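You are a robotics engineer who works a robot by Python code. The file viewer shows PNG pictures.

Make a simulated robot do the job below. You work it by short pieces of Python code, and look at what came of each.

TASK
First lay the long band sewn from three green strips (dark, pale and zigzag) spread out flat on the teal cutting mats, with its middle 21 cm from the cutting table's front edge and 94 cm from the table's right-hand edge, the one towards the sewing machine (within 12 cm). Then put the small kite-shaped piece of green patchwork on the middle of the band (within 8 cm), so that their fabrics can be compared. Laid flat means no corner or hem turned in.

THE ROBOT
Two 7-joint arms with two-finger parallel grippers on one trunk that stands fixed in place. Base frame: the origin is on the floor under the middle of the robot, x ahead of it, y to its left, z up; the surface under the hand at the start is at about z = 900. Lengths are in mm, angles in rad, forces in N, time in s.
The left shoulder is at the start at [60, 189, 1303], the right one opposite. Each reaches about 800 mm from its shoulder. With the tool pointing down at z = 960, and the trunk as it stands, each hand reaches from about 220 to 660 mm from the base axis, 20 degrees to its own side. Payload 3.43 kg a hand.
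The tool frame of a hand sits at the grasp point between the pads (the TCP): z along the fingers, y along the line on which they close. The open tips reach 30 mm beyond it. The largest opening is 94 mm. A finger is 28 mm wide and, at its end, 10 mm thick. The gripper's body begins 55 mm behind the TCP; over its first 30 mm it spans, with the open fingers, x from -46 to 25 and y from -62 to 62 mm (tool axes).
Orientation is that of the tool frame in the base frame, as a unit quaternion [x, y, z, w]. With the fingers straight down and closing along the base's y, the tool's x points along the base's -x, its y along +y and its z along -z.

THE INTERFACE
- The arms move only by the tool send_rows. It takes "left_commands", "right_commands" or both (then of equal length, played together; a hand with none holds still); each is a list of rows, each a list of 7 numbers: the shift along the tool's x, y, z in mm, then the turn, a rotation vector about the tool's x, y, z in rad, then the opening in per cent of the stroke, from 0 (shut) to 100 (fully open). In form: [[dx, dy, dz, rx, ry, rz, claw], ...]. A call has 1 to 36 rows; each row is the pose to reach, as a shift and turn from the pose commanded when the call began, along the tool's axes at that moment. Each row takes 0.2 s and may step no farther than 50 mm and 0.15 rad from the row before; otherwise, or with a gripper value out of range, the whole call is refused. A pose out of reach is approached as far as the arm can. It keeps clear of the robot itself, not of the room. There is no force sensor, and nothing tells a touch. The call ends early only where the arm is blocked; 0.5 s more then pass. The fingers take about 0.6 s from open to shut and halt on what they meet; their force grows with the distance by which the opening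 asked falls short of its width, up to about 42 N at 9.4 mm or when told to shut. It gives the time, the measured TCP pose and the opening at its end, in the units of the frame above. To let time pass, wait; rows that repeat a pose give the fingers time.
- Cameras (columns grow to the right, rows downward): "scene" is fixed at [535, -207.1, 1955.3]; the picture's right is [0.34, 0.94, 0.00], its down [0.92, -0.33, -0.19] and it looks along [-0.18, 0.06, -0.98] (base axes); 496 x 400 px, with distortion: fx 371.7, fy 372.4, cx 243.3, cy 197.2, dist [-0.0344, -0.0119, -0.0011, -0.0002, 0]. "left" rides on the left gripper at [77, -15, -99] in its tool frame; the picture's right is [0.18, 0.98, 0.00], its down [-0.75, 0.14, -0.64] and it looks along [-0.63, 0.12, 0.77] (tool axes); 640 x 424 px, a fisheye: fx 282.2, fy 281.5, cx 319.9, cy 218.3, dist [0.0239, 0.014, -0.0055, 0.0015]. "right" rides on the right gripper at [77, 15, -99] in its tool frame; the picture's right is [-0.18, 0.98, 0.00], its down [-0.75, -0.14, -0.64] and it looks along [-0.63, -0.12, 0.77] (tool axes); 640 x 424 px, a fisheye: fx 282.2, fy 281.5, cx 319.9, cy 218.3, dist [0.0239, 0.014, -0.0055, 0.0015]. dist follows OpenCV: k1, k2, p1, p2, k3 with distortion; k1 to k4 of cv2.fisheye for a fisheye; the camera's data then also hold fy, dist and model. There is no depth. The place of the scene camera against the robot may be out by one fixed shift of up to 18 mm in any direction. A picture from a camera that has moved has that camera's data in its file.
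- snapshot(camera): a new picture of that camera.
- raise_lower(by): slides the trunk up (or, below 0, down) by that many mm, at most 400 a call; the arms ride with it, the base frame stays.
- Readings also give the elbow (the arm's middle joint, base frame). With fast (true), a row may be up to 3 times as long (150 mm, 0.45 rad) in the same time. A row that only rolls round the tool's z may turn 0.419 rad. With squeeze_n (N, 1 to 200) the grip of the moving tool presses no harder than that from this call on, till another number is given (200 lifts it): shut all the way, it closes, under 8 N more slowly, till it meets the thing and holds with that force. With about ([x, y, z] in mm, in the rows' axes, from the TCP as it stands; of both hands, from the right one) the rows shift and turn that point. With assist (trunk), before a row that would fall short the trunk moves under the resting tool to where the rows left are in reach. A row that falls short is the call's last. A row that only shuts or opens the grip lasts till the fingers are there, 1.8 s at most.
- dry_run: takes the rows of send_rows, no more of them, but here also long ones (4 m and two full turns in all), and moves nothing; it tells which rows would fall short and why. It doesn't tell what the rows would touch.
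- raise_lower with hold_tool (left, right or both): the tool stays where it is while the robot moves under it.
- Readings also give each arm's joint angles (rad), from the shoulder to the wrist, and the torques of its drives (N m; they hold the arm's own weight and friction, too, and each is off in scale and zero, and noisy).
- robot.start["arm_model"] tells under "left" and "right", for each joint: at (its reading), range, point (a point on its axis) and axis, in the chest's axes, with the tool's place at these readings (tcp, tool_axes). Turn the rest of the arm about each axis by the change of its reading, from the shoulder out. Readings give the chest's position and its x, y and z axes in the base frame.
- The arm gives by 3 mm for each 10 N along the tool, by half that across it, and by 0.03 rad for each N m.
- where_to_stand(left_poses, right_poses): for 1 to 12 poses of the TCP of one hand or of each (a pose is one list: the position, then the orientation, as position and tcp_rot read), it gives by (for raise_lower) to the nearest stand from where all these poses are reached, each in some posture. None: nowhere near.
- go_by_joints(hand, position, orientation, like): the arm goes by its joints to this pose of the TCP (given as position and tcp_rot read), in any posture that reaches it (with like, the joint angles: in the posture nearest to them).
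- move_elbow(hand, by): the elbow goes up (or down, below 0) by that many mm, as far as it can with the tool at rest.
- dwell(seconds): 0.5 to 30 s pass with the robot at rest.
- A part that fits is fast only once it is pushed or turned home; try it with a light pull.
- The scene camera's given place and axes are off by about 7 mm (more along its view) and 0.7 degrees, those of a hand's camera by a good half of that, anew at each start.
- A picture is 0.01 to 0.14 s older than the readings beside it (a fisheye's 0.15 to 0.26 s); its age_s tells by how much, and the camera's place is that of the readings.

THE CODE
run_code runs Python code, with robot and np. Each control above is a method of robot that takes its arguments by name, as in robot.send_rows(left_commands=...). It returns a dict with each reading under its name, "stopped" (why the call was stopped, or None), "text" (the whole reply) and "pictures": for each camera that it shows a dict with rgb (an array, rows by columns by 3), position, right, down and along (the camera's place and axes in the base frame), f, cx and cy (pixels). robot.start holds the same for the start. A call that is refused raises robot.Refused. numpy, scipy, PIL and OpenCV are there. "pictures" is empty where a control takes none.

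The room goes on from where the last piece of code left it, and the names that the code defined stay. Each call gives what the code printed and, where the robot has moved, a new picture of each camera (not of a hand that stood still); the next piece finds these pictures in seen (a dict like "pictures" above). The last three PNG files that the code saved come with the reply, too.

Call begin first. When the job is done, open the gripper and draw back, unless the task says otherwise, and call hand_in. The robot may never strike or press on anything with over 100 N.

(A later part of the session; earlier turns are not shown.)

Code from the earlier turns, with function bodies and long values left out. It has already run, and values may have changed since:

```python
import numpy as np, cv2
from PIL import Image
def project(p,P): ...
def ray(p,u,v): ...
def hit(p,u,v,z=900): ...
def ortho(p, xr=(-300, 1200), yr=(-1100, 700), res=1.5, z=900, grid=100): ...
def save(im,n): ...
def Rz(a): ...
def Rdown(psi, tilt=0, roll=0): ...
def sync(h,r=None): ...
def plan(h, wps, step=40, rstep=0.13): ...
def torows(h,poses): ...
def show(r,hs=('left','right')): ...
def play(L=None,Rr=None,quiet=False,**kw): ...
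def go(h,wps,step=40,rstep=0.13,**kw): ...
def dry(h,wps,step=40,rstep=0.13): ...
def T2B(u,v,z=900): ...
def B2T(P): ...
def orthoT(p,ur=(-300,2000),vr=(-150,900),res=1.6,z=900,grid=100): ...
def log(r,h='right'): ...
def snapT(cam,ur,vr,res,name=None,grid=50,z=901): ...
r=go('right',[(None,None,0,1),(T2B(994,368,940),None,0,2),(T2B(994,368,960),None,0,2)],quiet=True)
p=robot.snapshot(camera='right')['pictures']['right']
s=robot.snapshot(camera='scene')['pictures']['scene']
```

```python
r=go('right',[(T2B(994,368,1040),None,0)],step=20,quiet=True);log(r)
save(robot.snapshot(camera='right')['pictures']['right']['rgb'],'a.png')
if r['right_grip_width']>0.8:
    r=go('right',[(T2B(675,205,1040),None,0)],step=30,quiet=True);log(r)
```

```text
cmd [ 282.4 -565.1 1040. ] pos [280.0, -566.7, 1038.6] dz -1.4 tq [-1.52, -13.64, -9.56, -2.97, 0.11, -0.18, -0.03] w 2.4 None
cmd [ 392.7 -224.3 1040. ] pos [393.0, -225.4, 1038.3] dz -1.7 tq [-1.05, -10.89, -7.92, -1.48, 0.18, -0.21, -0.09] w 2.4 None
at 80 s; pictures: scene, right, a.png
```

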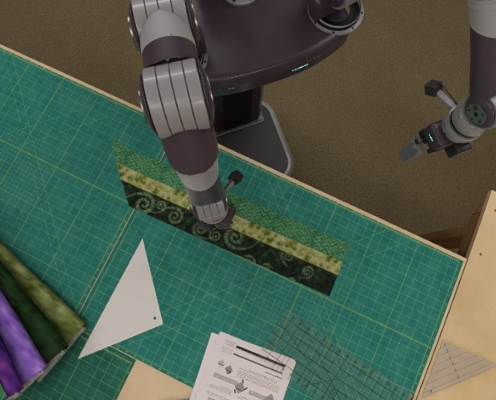

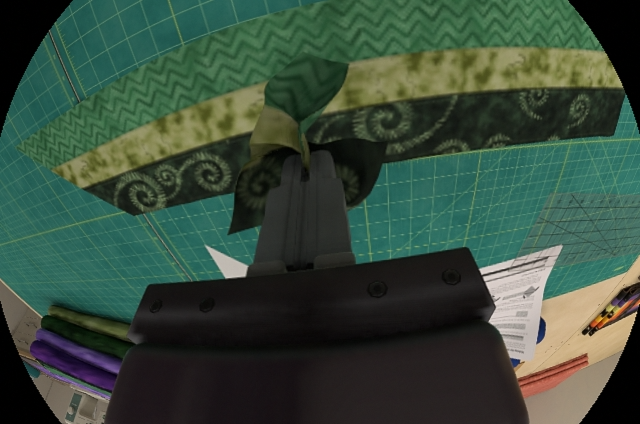

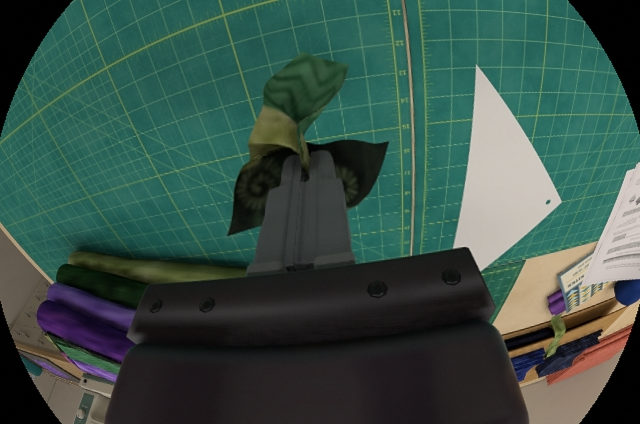

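```python
r=go('right',[(T2B(678,208,975),None,0)],step=15,quiet=True);log(r)
save(robot.snapshot(camera='right')['pictures']['right']['rgb'],'a.png')
r=go('right',[(T2B(678,220,945),None,0)],step=6,quiet=True);log(r)
```

```text
cmd [ 392.7 -228.5  975. ] pos [394.2, -232.2, 973.8] dz -1.2 tq [-1.72, -12.33, -7.25, -0.45, 0.1, -0.31, -0.02] w 2.4 None
cmd [ 401.1 -237.   945. ] pos [403.0, -240.8, 943.9] dz -1.1 tq [-1.47, -12.47, -7.61, -0.8, 0.08, -0.23, -0.02] w 2.4 None
at 83 s; pictures: scene, right, a.png
```

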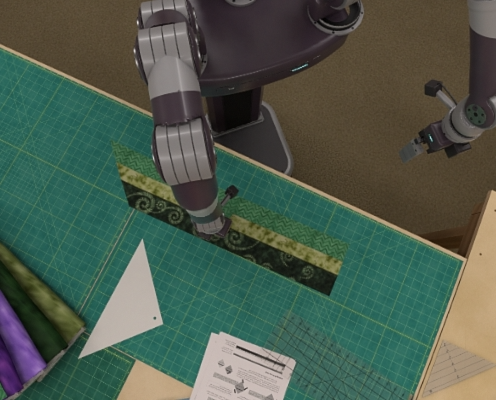

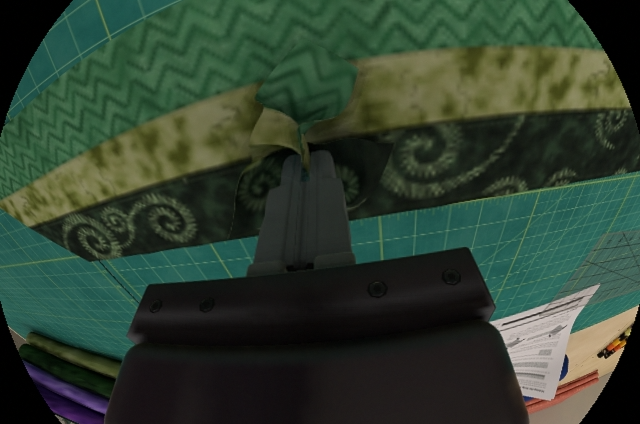

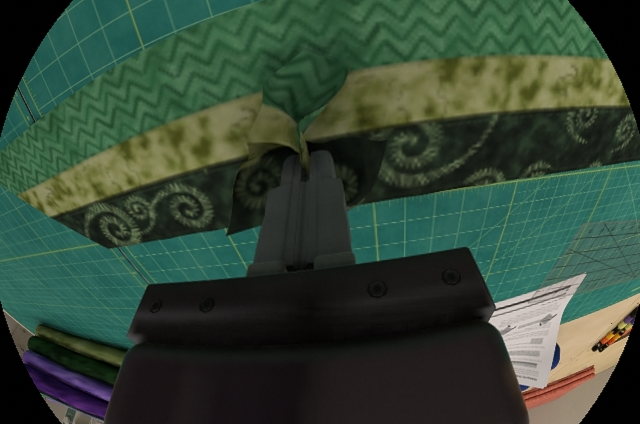

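```python
r=go('right',[(None,None,25,2)],quiet=True);log(r)
save(robot.snapshot(camera='right')['pictures']['right']['rgb'],'a.png')
r=go('right',[(None,None,90,3),(None,None,90,2)],quiet=True);log(r)
```

```text
cmd [ 401.1 -237.   945. ] pos [402.7, -240.3, 943.8] dz -1.2 tq [-1.36, -12.77, -7.33, -0.58, 0.1, -0.3, -0.02] w 23.4 None
cmd [ 401.1 -237.   945. ] pos [401.5, -240.4, 943.5] dz -1.5 tq [-0.92, -12.93, -7.32, -0.42, 0.22, -0.29, -0.08] w 84.6 None
at 91 s; pictures: scene, right, a.png
```

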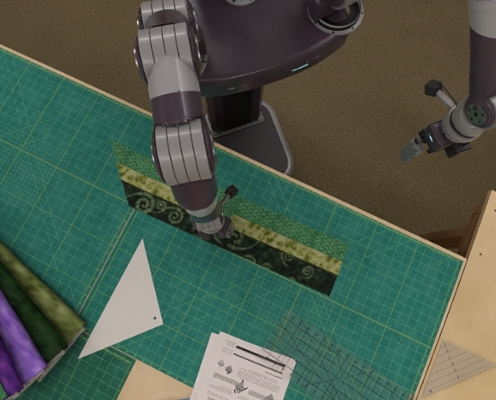

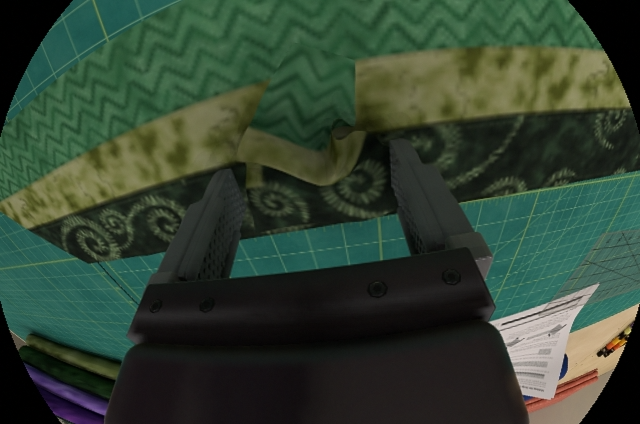

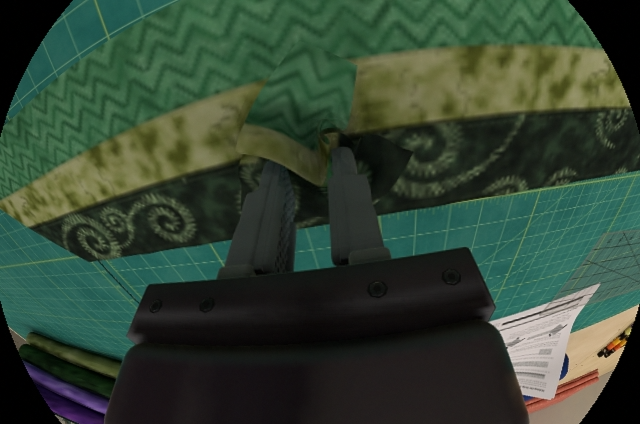

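```python
r=go('right',[(T2B(678,220,990),None,100)],step=12,quiet=True);log(r)
def big(cam,name,box=None,k=2,gain=1.0):
    p=robot.snapshot(camera=cam)['pictures'][cam]; im=p['rgb']
    if box: im=im[box[1]:box[3],box[0]:box[2]]
    im=(255*(im/255.)**(1/gain)).astype(np.uint8)
    Image.fromarray(im).resize((im.shape[1]*k,im.shape[0]*k),Image.LANCZOS).save(name); return p
pK1=big('right','a.png',(160,0,480,270),3,1.4)
w=[(T2B(690,200,1000),Rdown(-135,0),100)]
d=dry('right',w)
if 'every row' in d['text']: r=go('right',w,quiet=True)
pK2=big('right','b.png',(160,0,480,270),3,1.4)
```

```text
cmd [ 401.1 -237.   990. ] pos [402.3, -240.3, 988.8] dz -1.2 tq [-1.0, -11.57, -7.97, -1.11, 0.2, -0.18, -0.06] w 94.1 None
every row is in reach
at 95 s; pictures: scene, right, a.png, b.png
```

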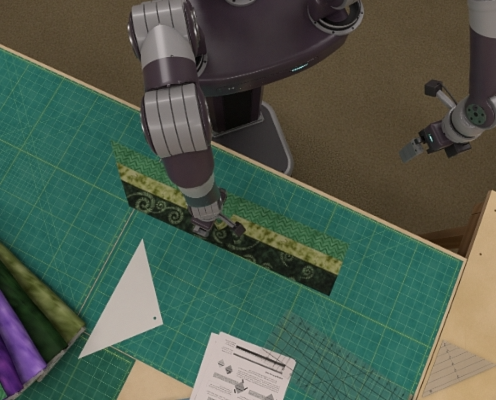

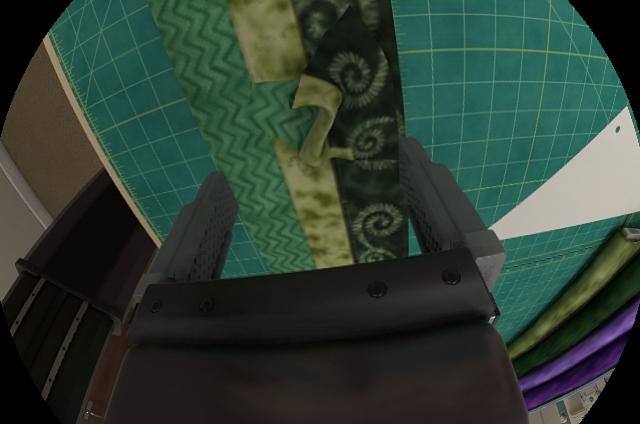

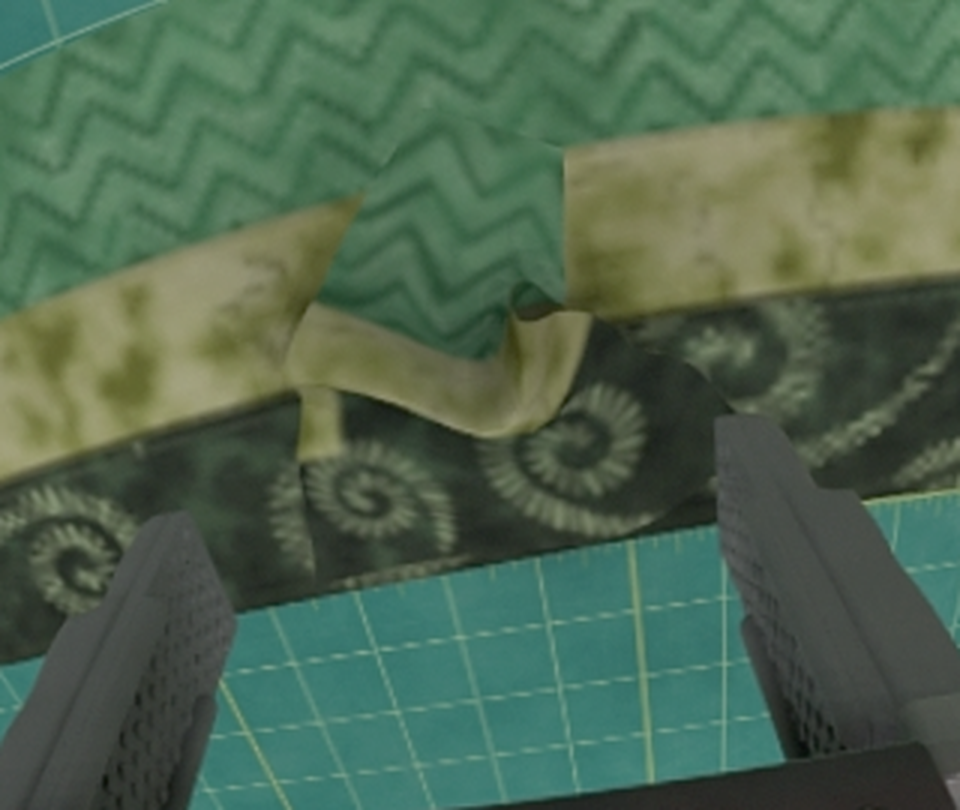

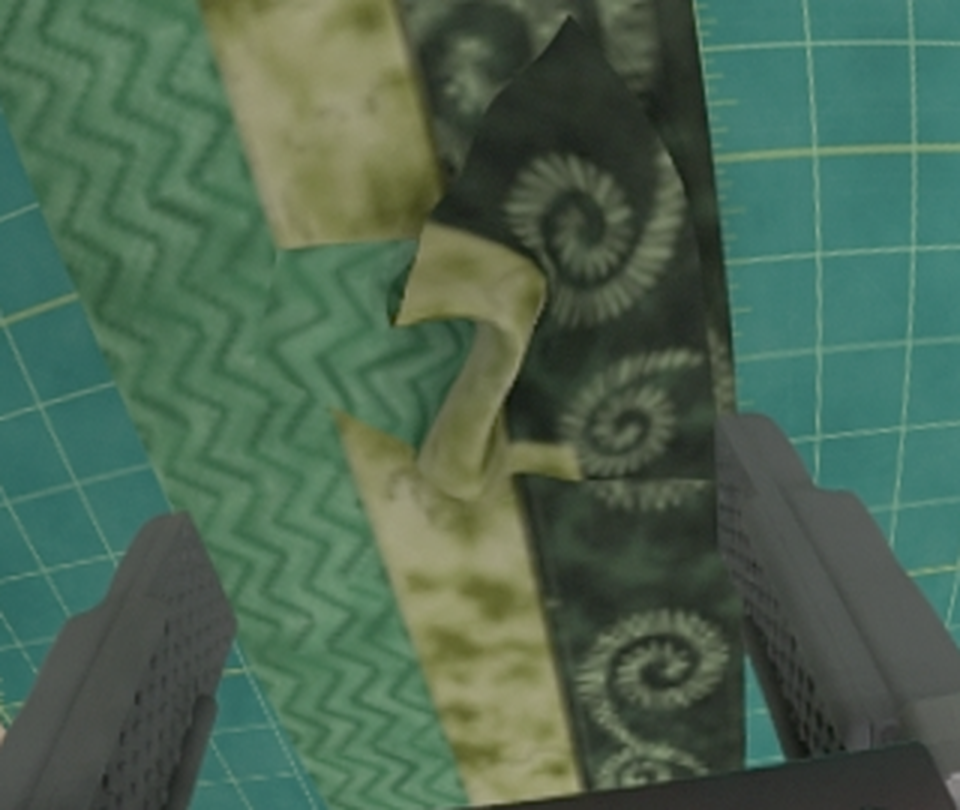

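```python
def gam(im,g=1.4): return (255*(im/255.)**(1/g)).astype(np.uint8)
a=orthoT(pK1,(590,770),(100,290),0.28,z=903,grid=20);b=orthoT(pK2,(590,770),(100,290),0.28,z=903,grid=20)
save(gam(np.hstack([a,b])),'ab.png')
def tri(ps,uvs):
    A=np.zeros((3,3));b=np.zeros(3)
    for p,(u,v) in zip(ps,uvs):
        d=ray(p,u,v);M=np.eye(3)-np.outer(d,d);A+=M;b+=M@p['position']
    X=np.linalg.solve(A,b);return np.r_[B2T(X),X[2]].round(1)
f=lambda x,y:(160+x/3,y/3)
print('band/kite dark-pale corner',tri([pK1,pK2],[f(300,460),f(580,480)]))
print('hump top',tri([pK1,pK2],[f(505,435),f(545,285)]))
print('spiral centre big',tri([pK1,pK2],[f(575,450),f(580,225)]))
print('spiral centre small',tri([pK1,pK2],[f(372,497),f(622,425)]))
print('left pale corner',tri([pK1,pK2],[f(592,315),f(428,225)]))
```

```text
band/kite dark-pale corner [722.  225.3 906.7]
hump top [670.2 225.2 912.2]
spiral centre big [656.6 234.3 909.1]
spiral centre small [706.7 237.4 909.6]
left pale corner [649.4 201.8 911.7]
at 95 s; pictures: ab.png
```

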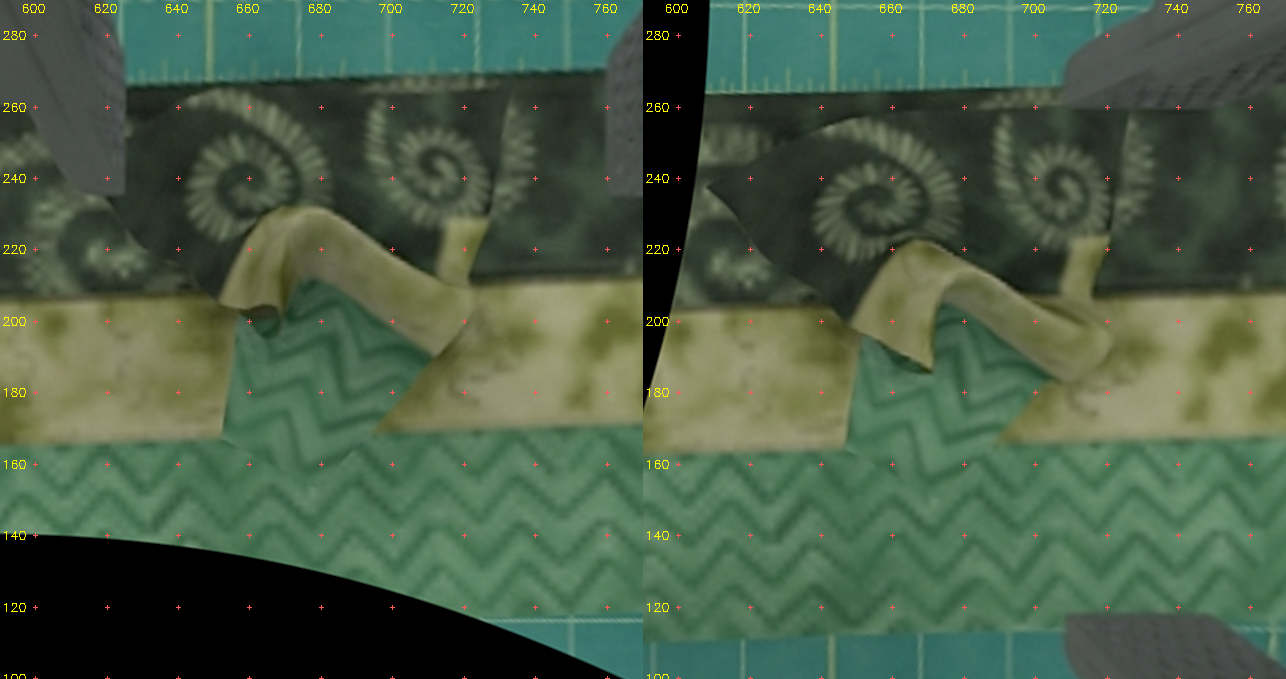

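```python
r=go('right',[(T2B(672,204,965),Rdown(-135),64),(T2B(672,204,946),None,64)],step=10,quiet=True);log(r)
pK3=big('right','a.png',(160,0,480,270),3,1.4)
```

```text
cmd [ 394.1 -221.4  946. ] pos [395.1, -224.2, 942.6] dz -3.4 tq [-1.15, -12.59, -7.1, -0.26, 0.09, -0.34, -0.02] w 60.3 None
at 97 s; pictures: scene, right, a.png
```

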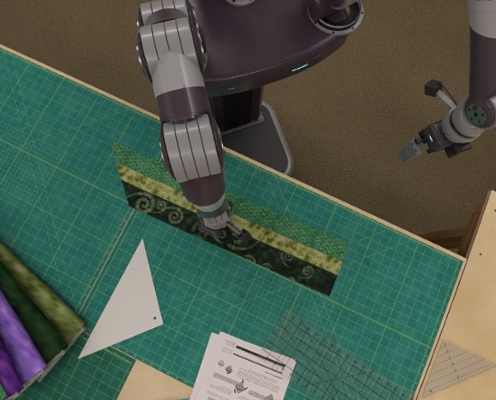

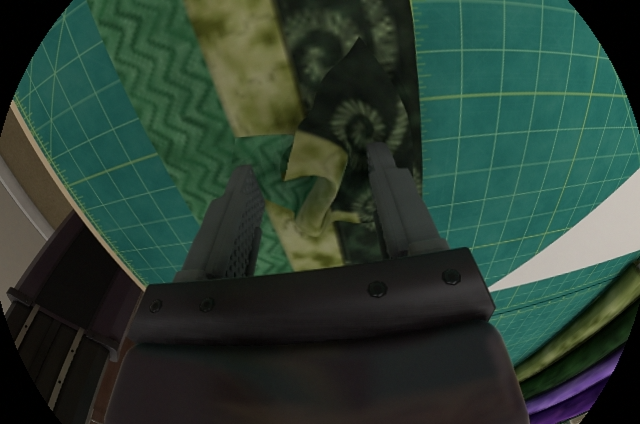

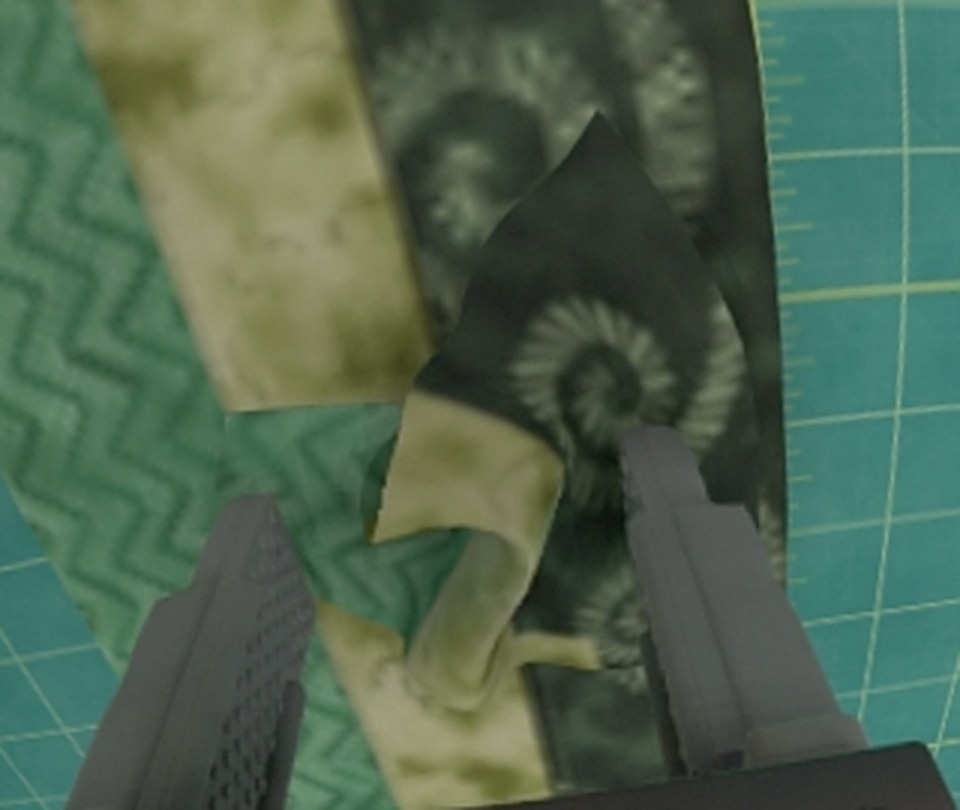

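```python
for z in (941,939,937.5,936.5):
    r=go('right',[(T2B(671,205,z),None,None)],quiet=True);log(r)
pK3=big('right','a.png',(160,0,480,270),3,1.4)
```

```text
cmd [ 395.5 -221.4  941. ] pos [396.0, -223.3, 937.8] dz -3.2 tq [-1.23, -12.76, -7.54, -0.38, 0.16, -0.27, -0.04] w 60.3 None
cmd [ 395.5 -221.4  939. ] pos [397.3, -223.0, 936.4] dz -2.6 tq [-1.12, -12.06, -7.17, -0.74, 0.15, -0.35, -0.06] w 60.3 None
cmd [ 395.5 -221.4  937.5] pos [395.7, -222.5, 934.9] dz -2.6 tq [-1.14, -12.76, -7.19, -0.46, 0.11, -0.34, -0.01] w 60.3 None
cmd [ 395.5 -221.4  936.5] pos [395.6, -222.4, 935.1] dz -1.4 tq [-1.28, -12.56, -7.36, -0.43, 0.14, -0.26, -0.04] w 60.3 None
at 99 s; pictures: scene, right, a.png
```

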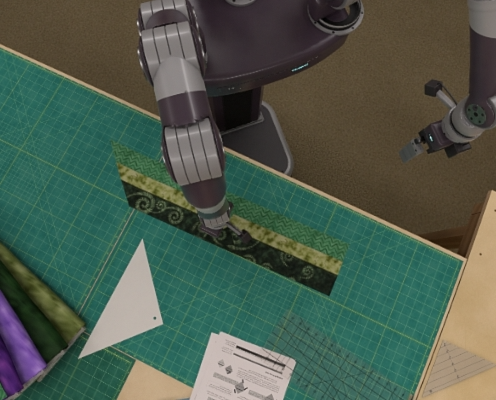

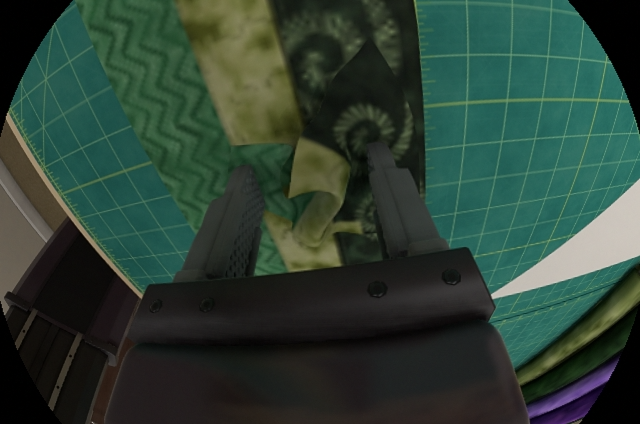

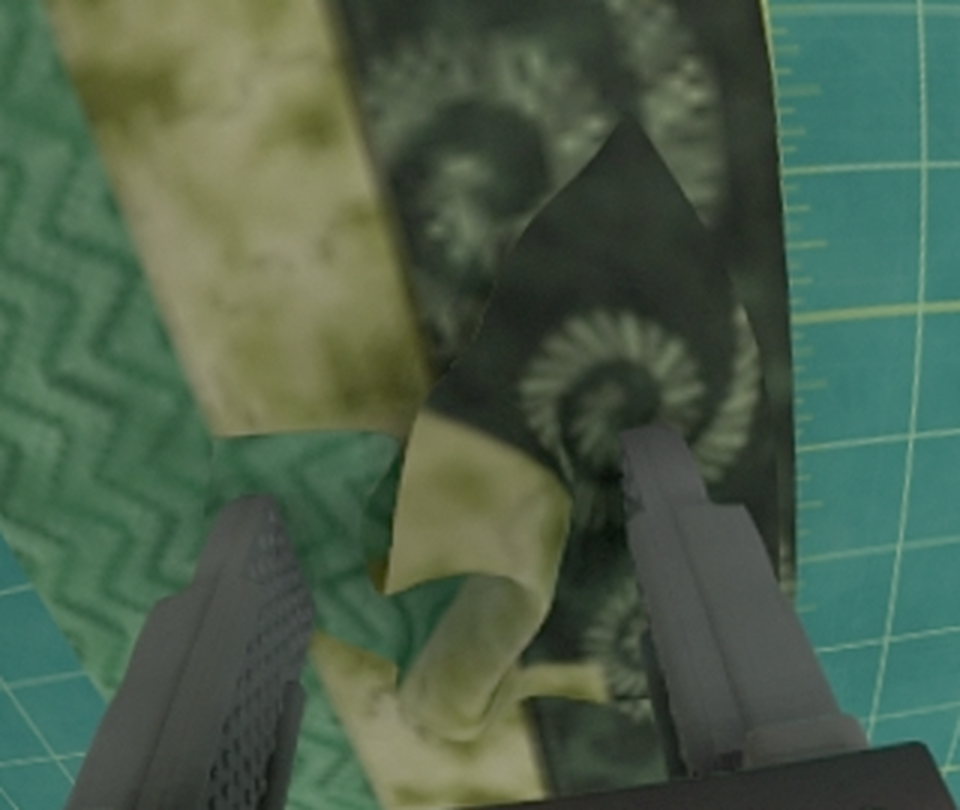

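```python
r=go('right',[(T2B(671,197,936.3),None,81,2)],quiet=True);log(r)
pK4=big('right','a.png',(160,0,480,270),3,1.4)
```

```text
cmd [ 389.8 -215.8  936.3] pos [391.7, -218.4, 934.3] dz -2.0 tq [-0.97, -11.83, -7.53, -0.42, 0.25, -0.26, -0.09] w 76.4 None
at 100 s; pictures: scene, right, a.png
```

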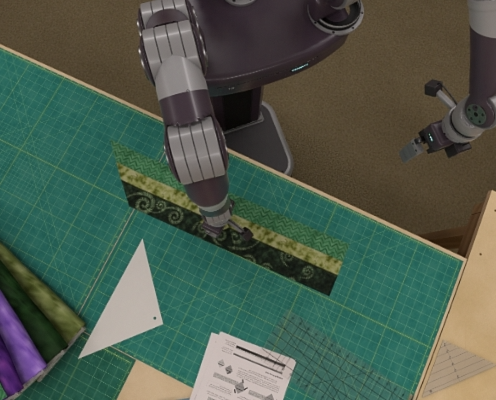

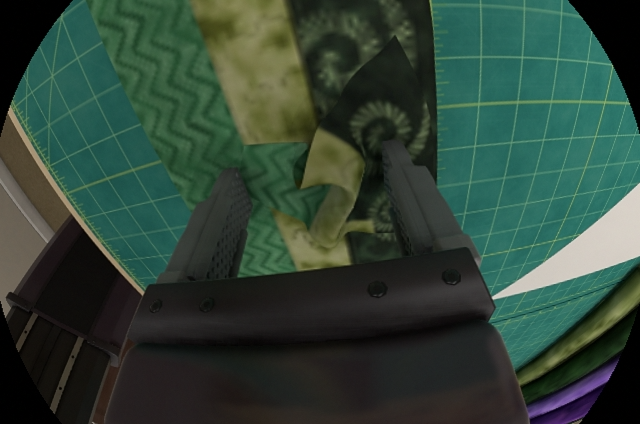

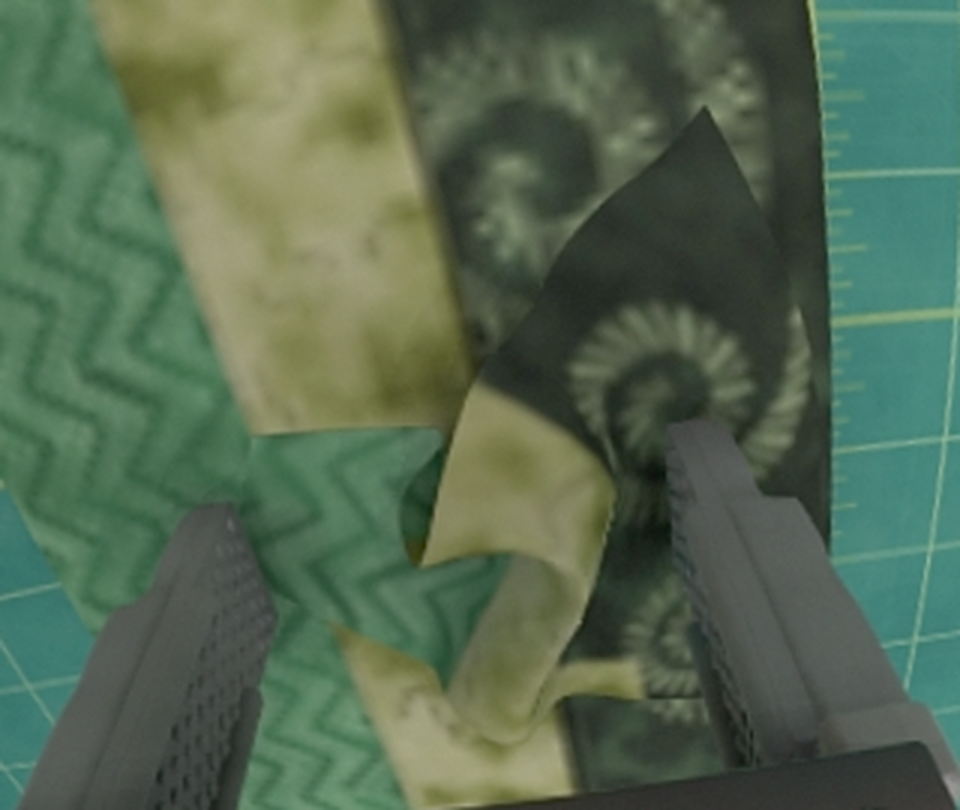

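```python
r=go('right',[(T2B(671,197,955),None,81,2),(T2B(673,210,955),None,60,2),(T2B(673,210,940),None,60,3)],quiet=True);log(r)
for z in (937,935.5,934.3):
    r=go('right',[(T2B(673,210,z),None,None)],quiet=True);log(r)
pK3=big('right','a.png',(160,0,480,270),3,1.4)
r=go('right',[(T2B(673,202,934.3),None,77,1)],quiet=True);log(r)
pK4=big('right','b.png',(160,0,480,270),3,1.4)
```

```text
cmd [ 397.6 -226.4  940. ] pos [398.5, -228.7, 938.8] dz -1.2 tq [-0.96, -12.99, -7.22, -0.24, 0.15, -0.35, -0.02] w 56.3 None
cmd [ 397.6 -226.4  937. ] pos [399.0, -228.4, 936.2] dz -0.8 tq [-1.18, -12.75, -7.32, -0.46, 0.16, -0.35, -0.04] w 56.3 None
cmd [ 397.6 -226.4  935.5] pos [399.5, -229.0, 933.9] dz -1.6 tq [-1.15, -12.59, -7.31, -0.63, 0.1, -0.33, -0.01] w 56.3 None
cmd [ 397.6 -226.4  934.3] pos [400.2, -228.8, 933.2] dz -1.1 tq [-1.55, -11.09, -6.64, -0.7, 0.17, -0.35, -0.08] w 56.3 None
cmd [ 392.  -220.7  934.3] pos [395.3, -223.2, 933.9] dz -0.4 tq [-1.35, -10.87, -6.56, 0.45, 0.24, -0.01, -0.09] w 72.4 None
at 103 s; pictures: scene, right, a.png, b.png
```

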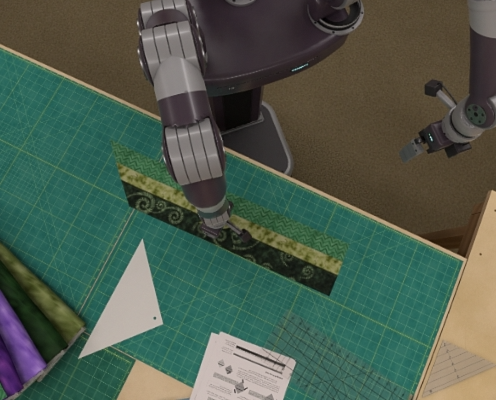

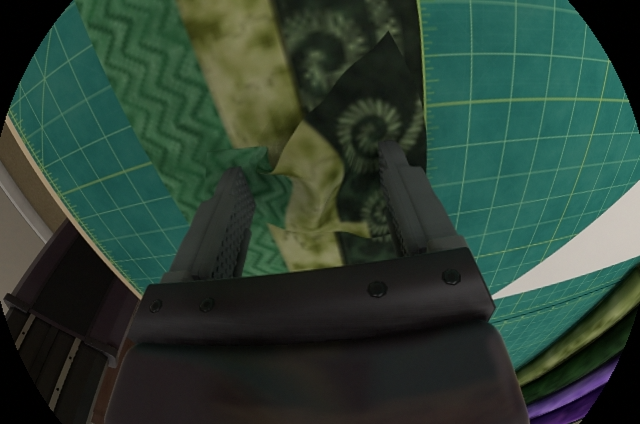

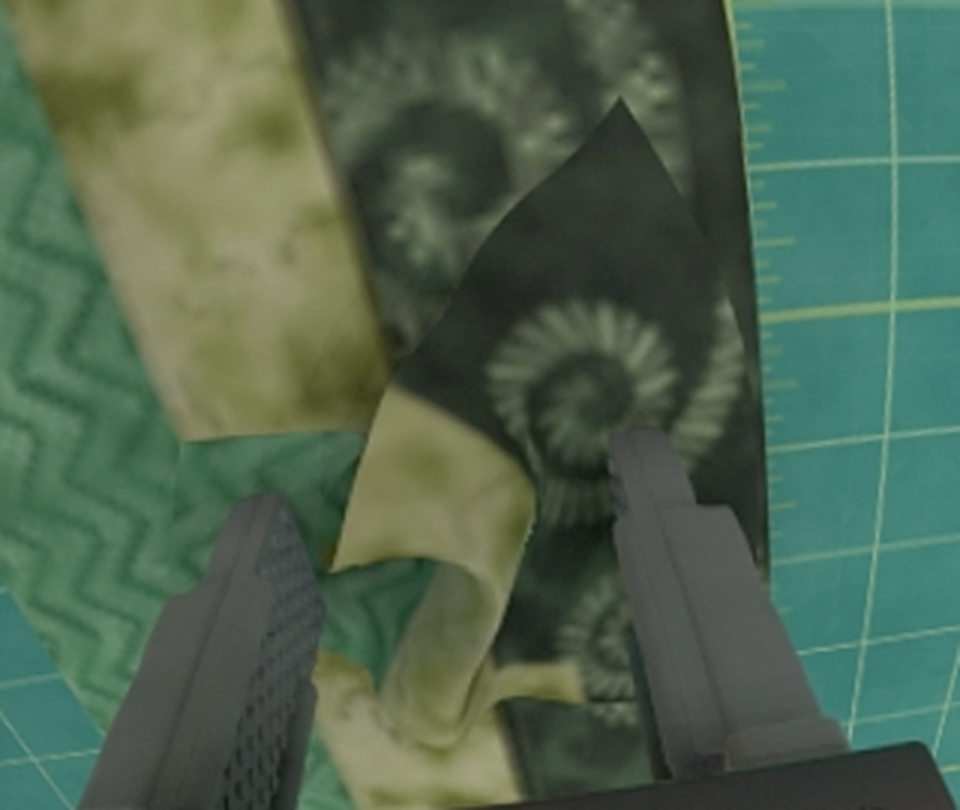

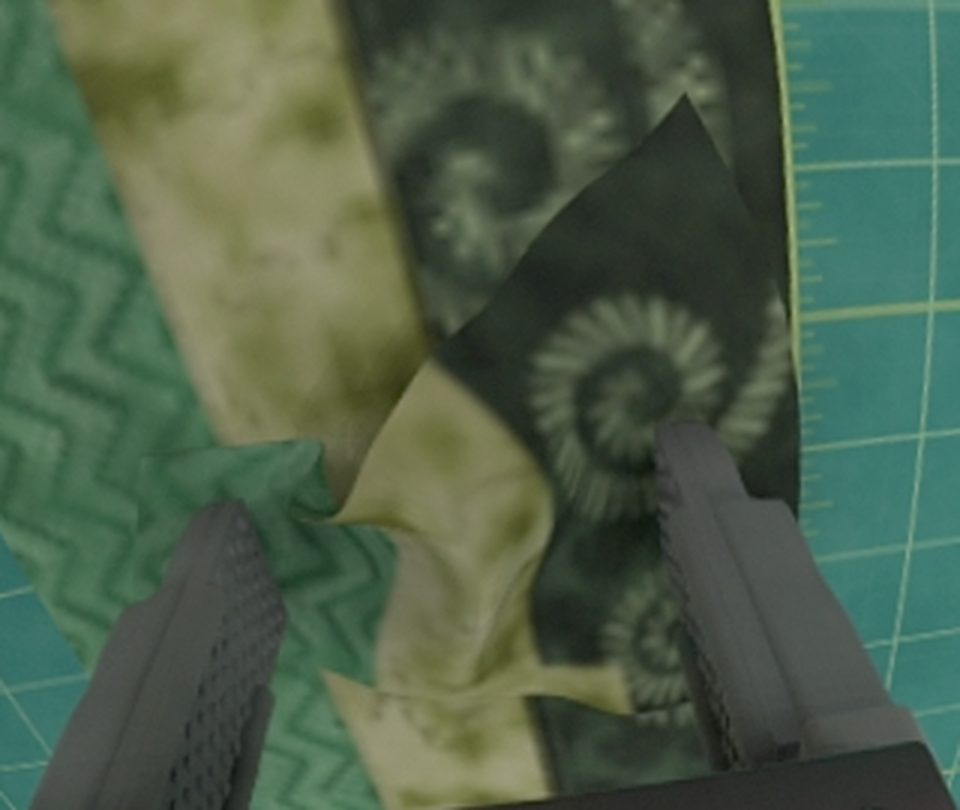

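```python
r=go('right',[(T2B(673,191,934.3),None,100,2)],quiet=True);log(r)
pK4=big('right','b.png',(160,0,480,270),3,1.4)
```

```text
cmd [ 384.2 -212.9  934.3] pos [385.6, -215.0, 932.9] dz -1.4 tq [-1.78, -11.37, -6.12, -0.11, 0.11, -0.08, -0.04] w 94.1 None
at 104 s; pictures: scene, right, b.png
```

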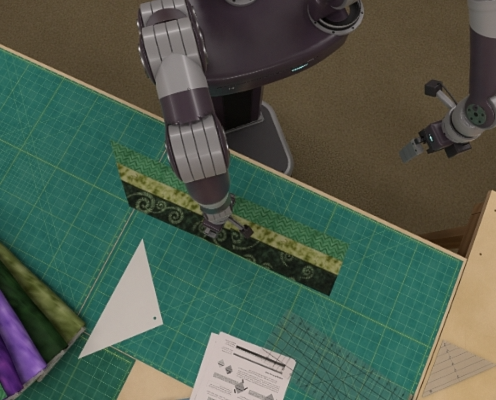

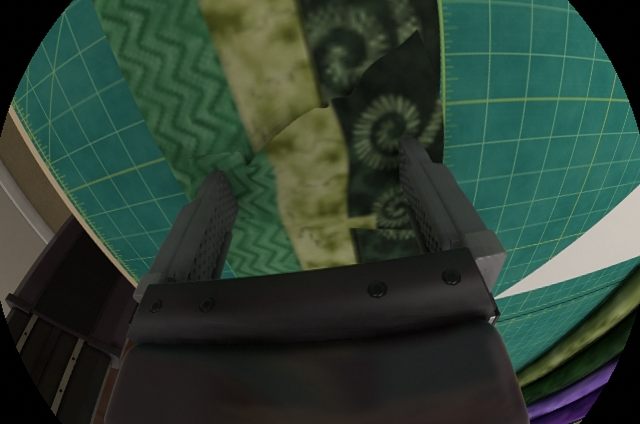

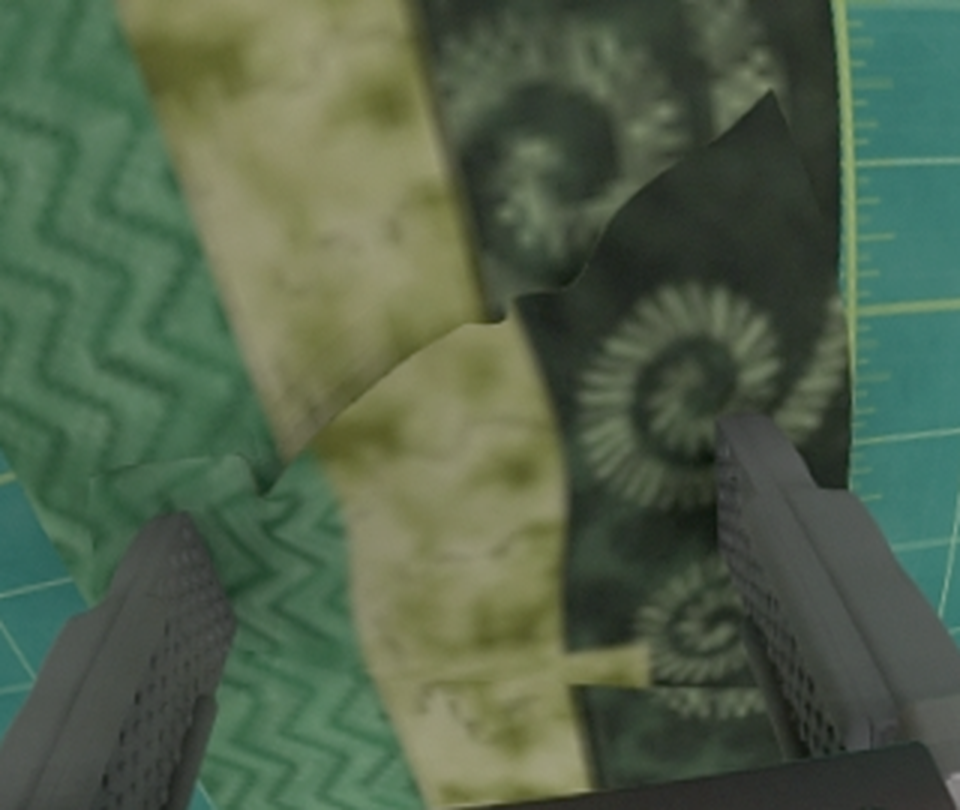

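```python
r=go('right',[(T2B(673,191,944),None,100,3),(T2B(690,191,990),None,100)],step=15,quiet=True);log(r)
pK5=big('right','b.png',(160,0,480,270),3,1.4)
r=go('right',[(T2B(678,215,1010),Rdown(-45),100)],quiet=True);log(r)
pK6=big('right','a.png',(160,0,480,270),3,1.4)
a=orthoT(pK5,(580,780),(80,290),0.3,z=904,grid=0);b=orthoT(pK6,(580,780),(80,290),0.3,z=904,grid=0)
save(gam(np.hstack([a,b])),'ab.png')
```

```text
cmd [ 372.2 -225.   990. ] pos [373.8, -227.0, 988.8] dz -1.2 tq [-1.33, -10.87, -7.4, -0.74, 0.11, -0.23, -0.02] w 94.1 None
cmd [ 397.6 -233.4 1010. ] pos [397.7, -237.0, 1009.3] dz -0.7 tq [-1.35, -11.27, -7.9, -1.18, 0.21, -0.2, -0.07] w 94.1 None
at 109 s; pictures: scene, right, b.png, a.png, ab.png
```

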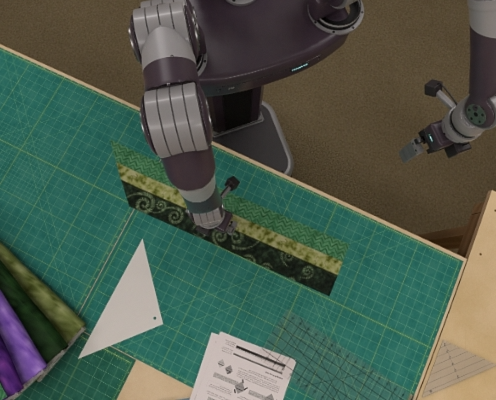

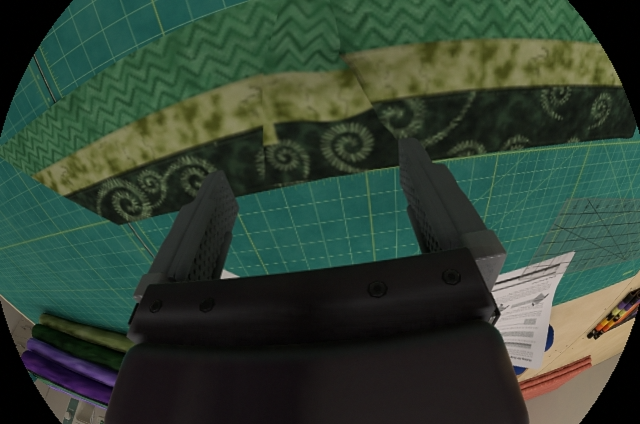

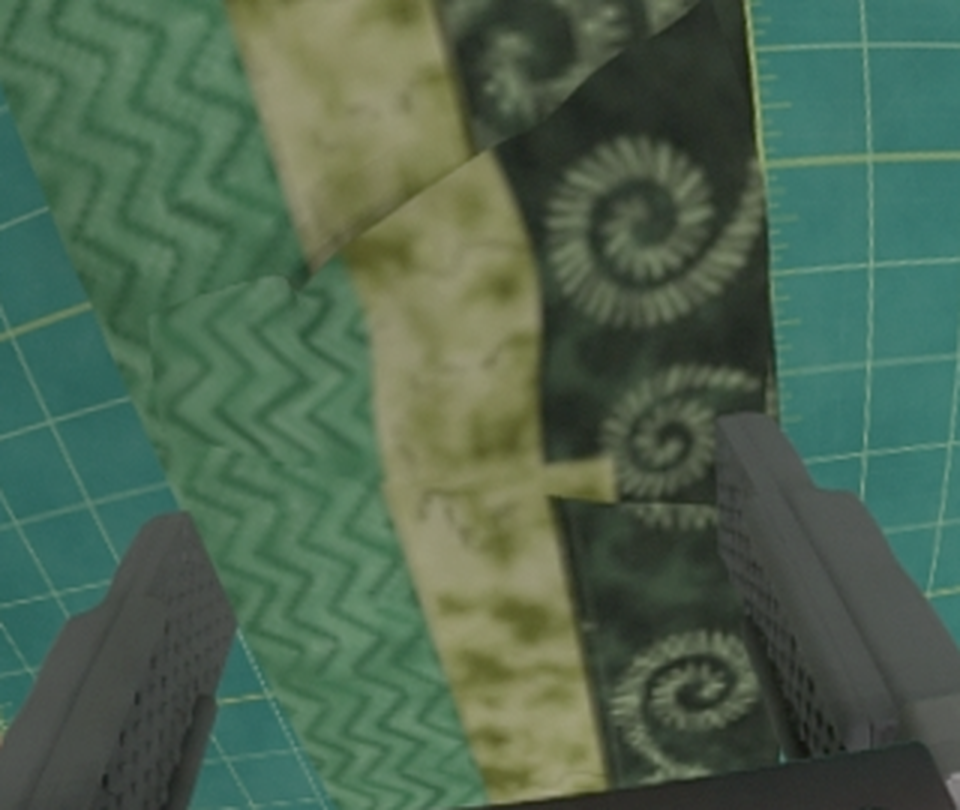

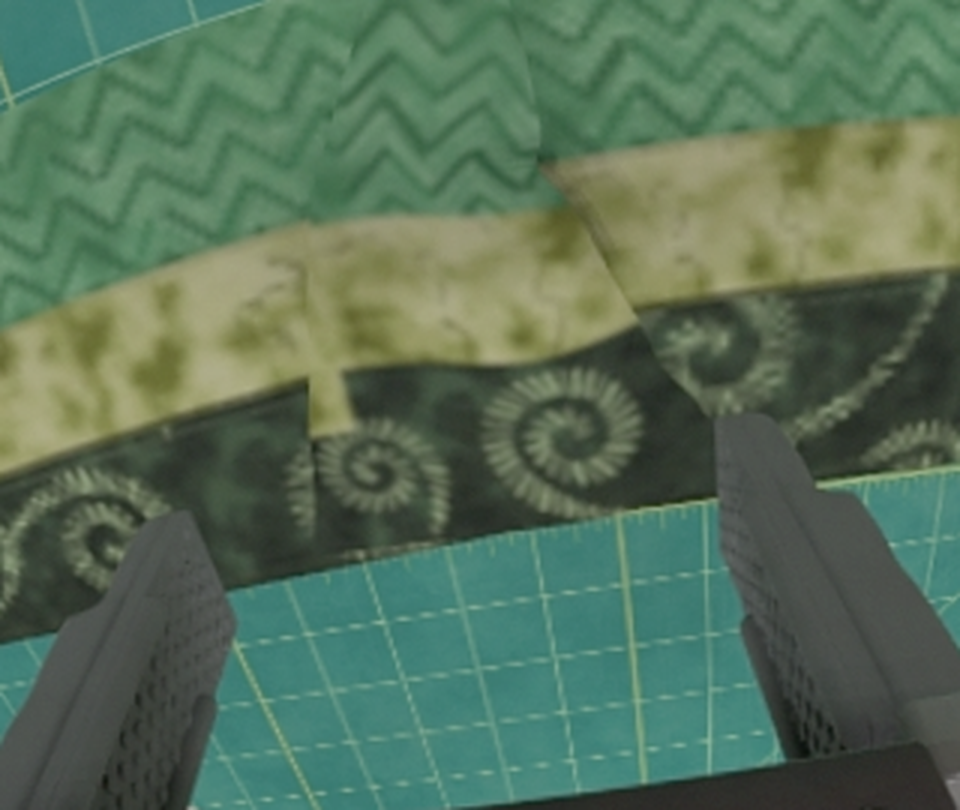

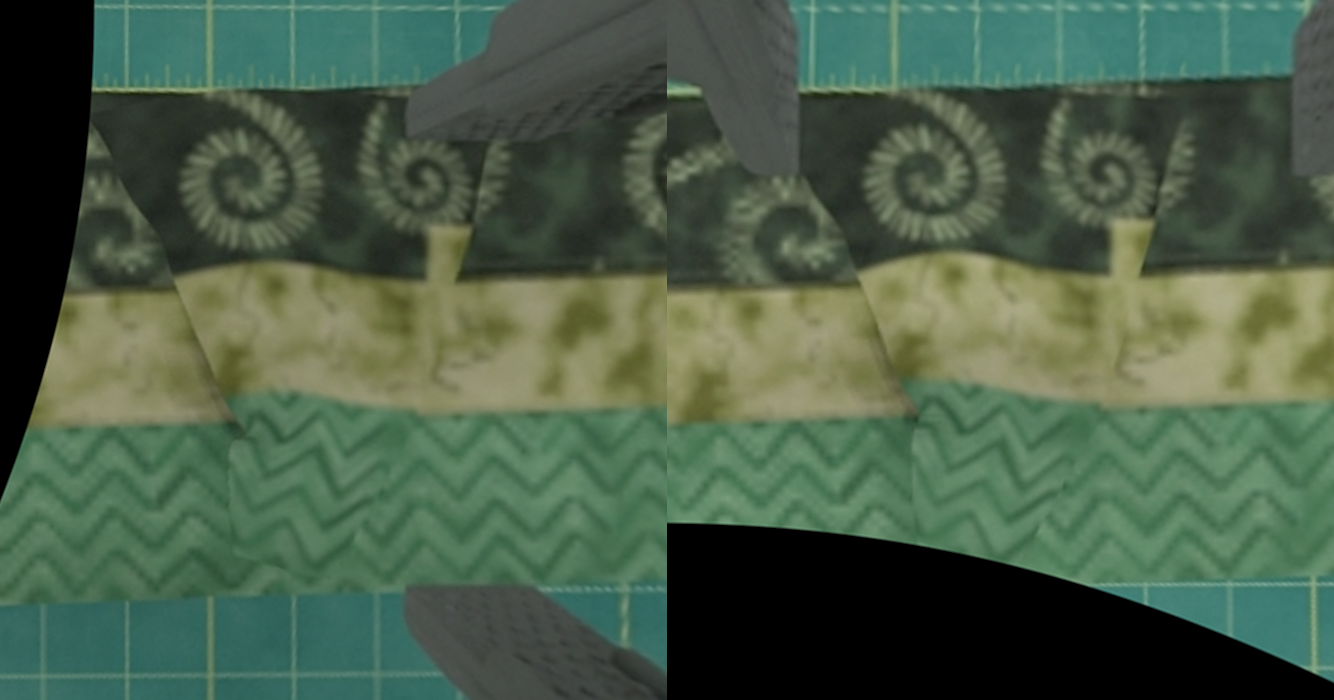

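```python
w=[(T2B(640,175,1010),Rdown(-135,0),100),(T2B(615,170,962),Rdown(-135,30),100)]
d=dry('right',w)
if 'every row' in d['text']:
    r=go('right',w,step=20,quiet=True);log(r)
    pK7=big('right','a.png',(200,60,440,270),4,1.4)
```

```text
every row is in reach
cmd [ 410.3 -157.1  962. ] pos [411.3, -159.2, 960.0] dz -2.0 tq [-1.44, -14.49, -8.61, -1.71, -0.04, 0.28, -0.05] w 94.1 None
at 113 s; pictures: scene, right, a.png
```

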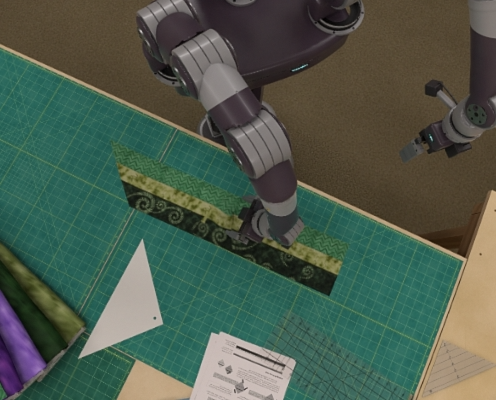

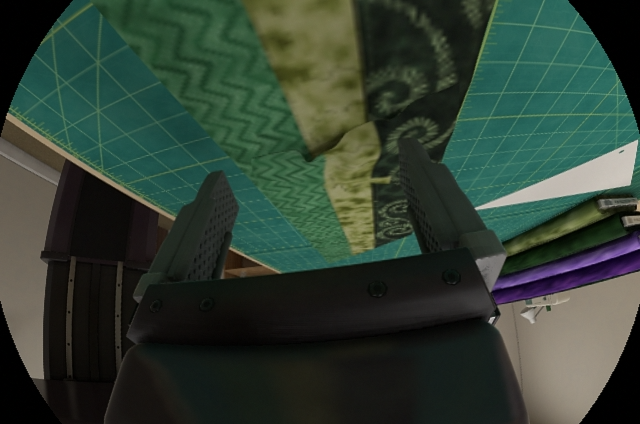

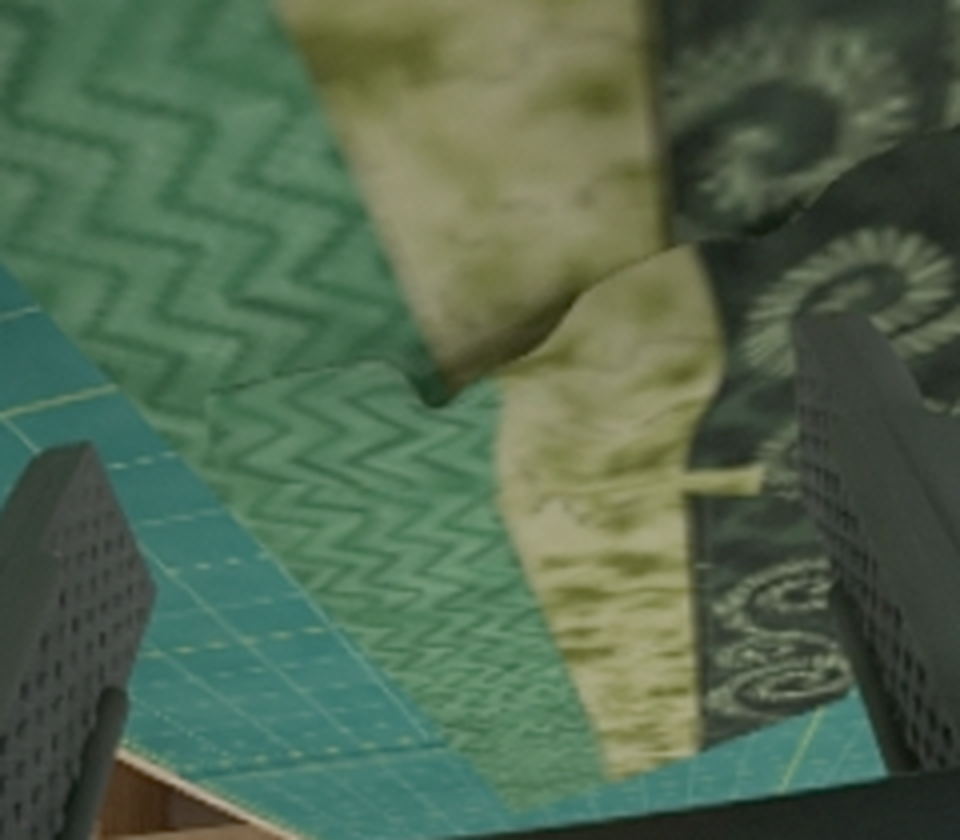

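```python
r=go('right',[(T2B(640,180,985),Rdown(-119,0),72),(T2B(652,184,955),None,72),(T2B(652,184,941),None,72,3)],step=15,quiet=True);log(r)
for z in (937,935.5,934.3):
    r=go('right',[(T2B(652,184,z),None,None)],quiet=True);log(r)
pK3=big('right','a.png',(160,0,480,270),3,1.4)
```

```text
cmd [ 394.1 -193.1  941. ] pos [395.7, -194.4, 938.7] dz -2.3 tq [-1.19, -13.03, -7.09, -0.14, 0.1, -0.36, -0.03] w 67.9 None
cmd [ 394.1 -193.1  937. ] pos [395.3, -195.3, 934.7] dz -2.3 tq [-1.35, -12.97, -6.99, -0.29, 0.14, -0.37, -0.02] w 67.9 None
cmd [ 394.1 -193.1  935.5] pos [395.5, -195.0, 933.3] dz -2.2 tq [-1.1, -12.35, -7.33, -0.54, 0.14, -0.32, -0.05] w 67.9 None
cmd [ 394.1 -193.1  934.3] pos [395.9, -195.9, 933.9] dz -0.4 tq [-0.75, -11.51, -6.5, -0.57, 0.1, -0.29, -0.01] w 67.9 None
at 117 s; pictures: scene, right, a.png
```

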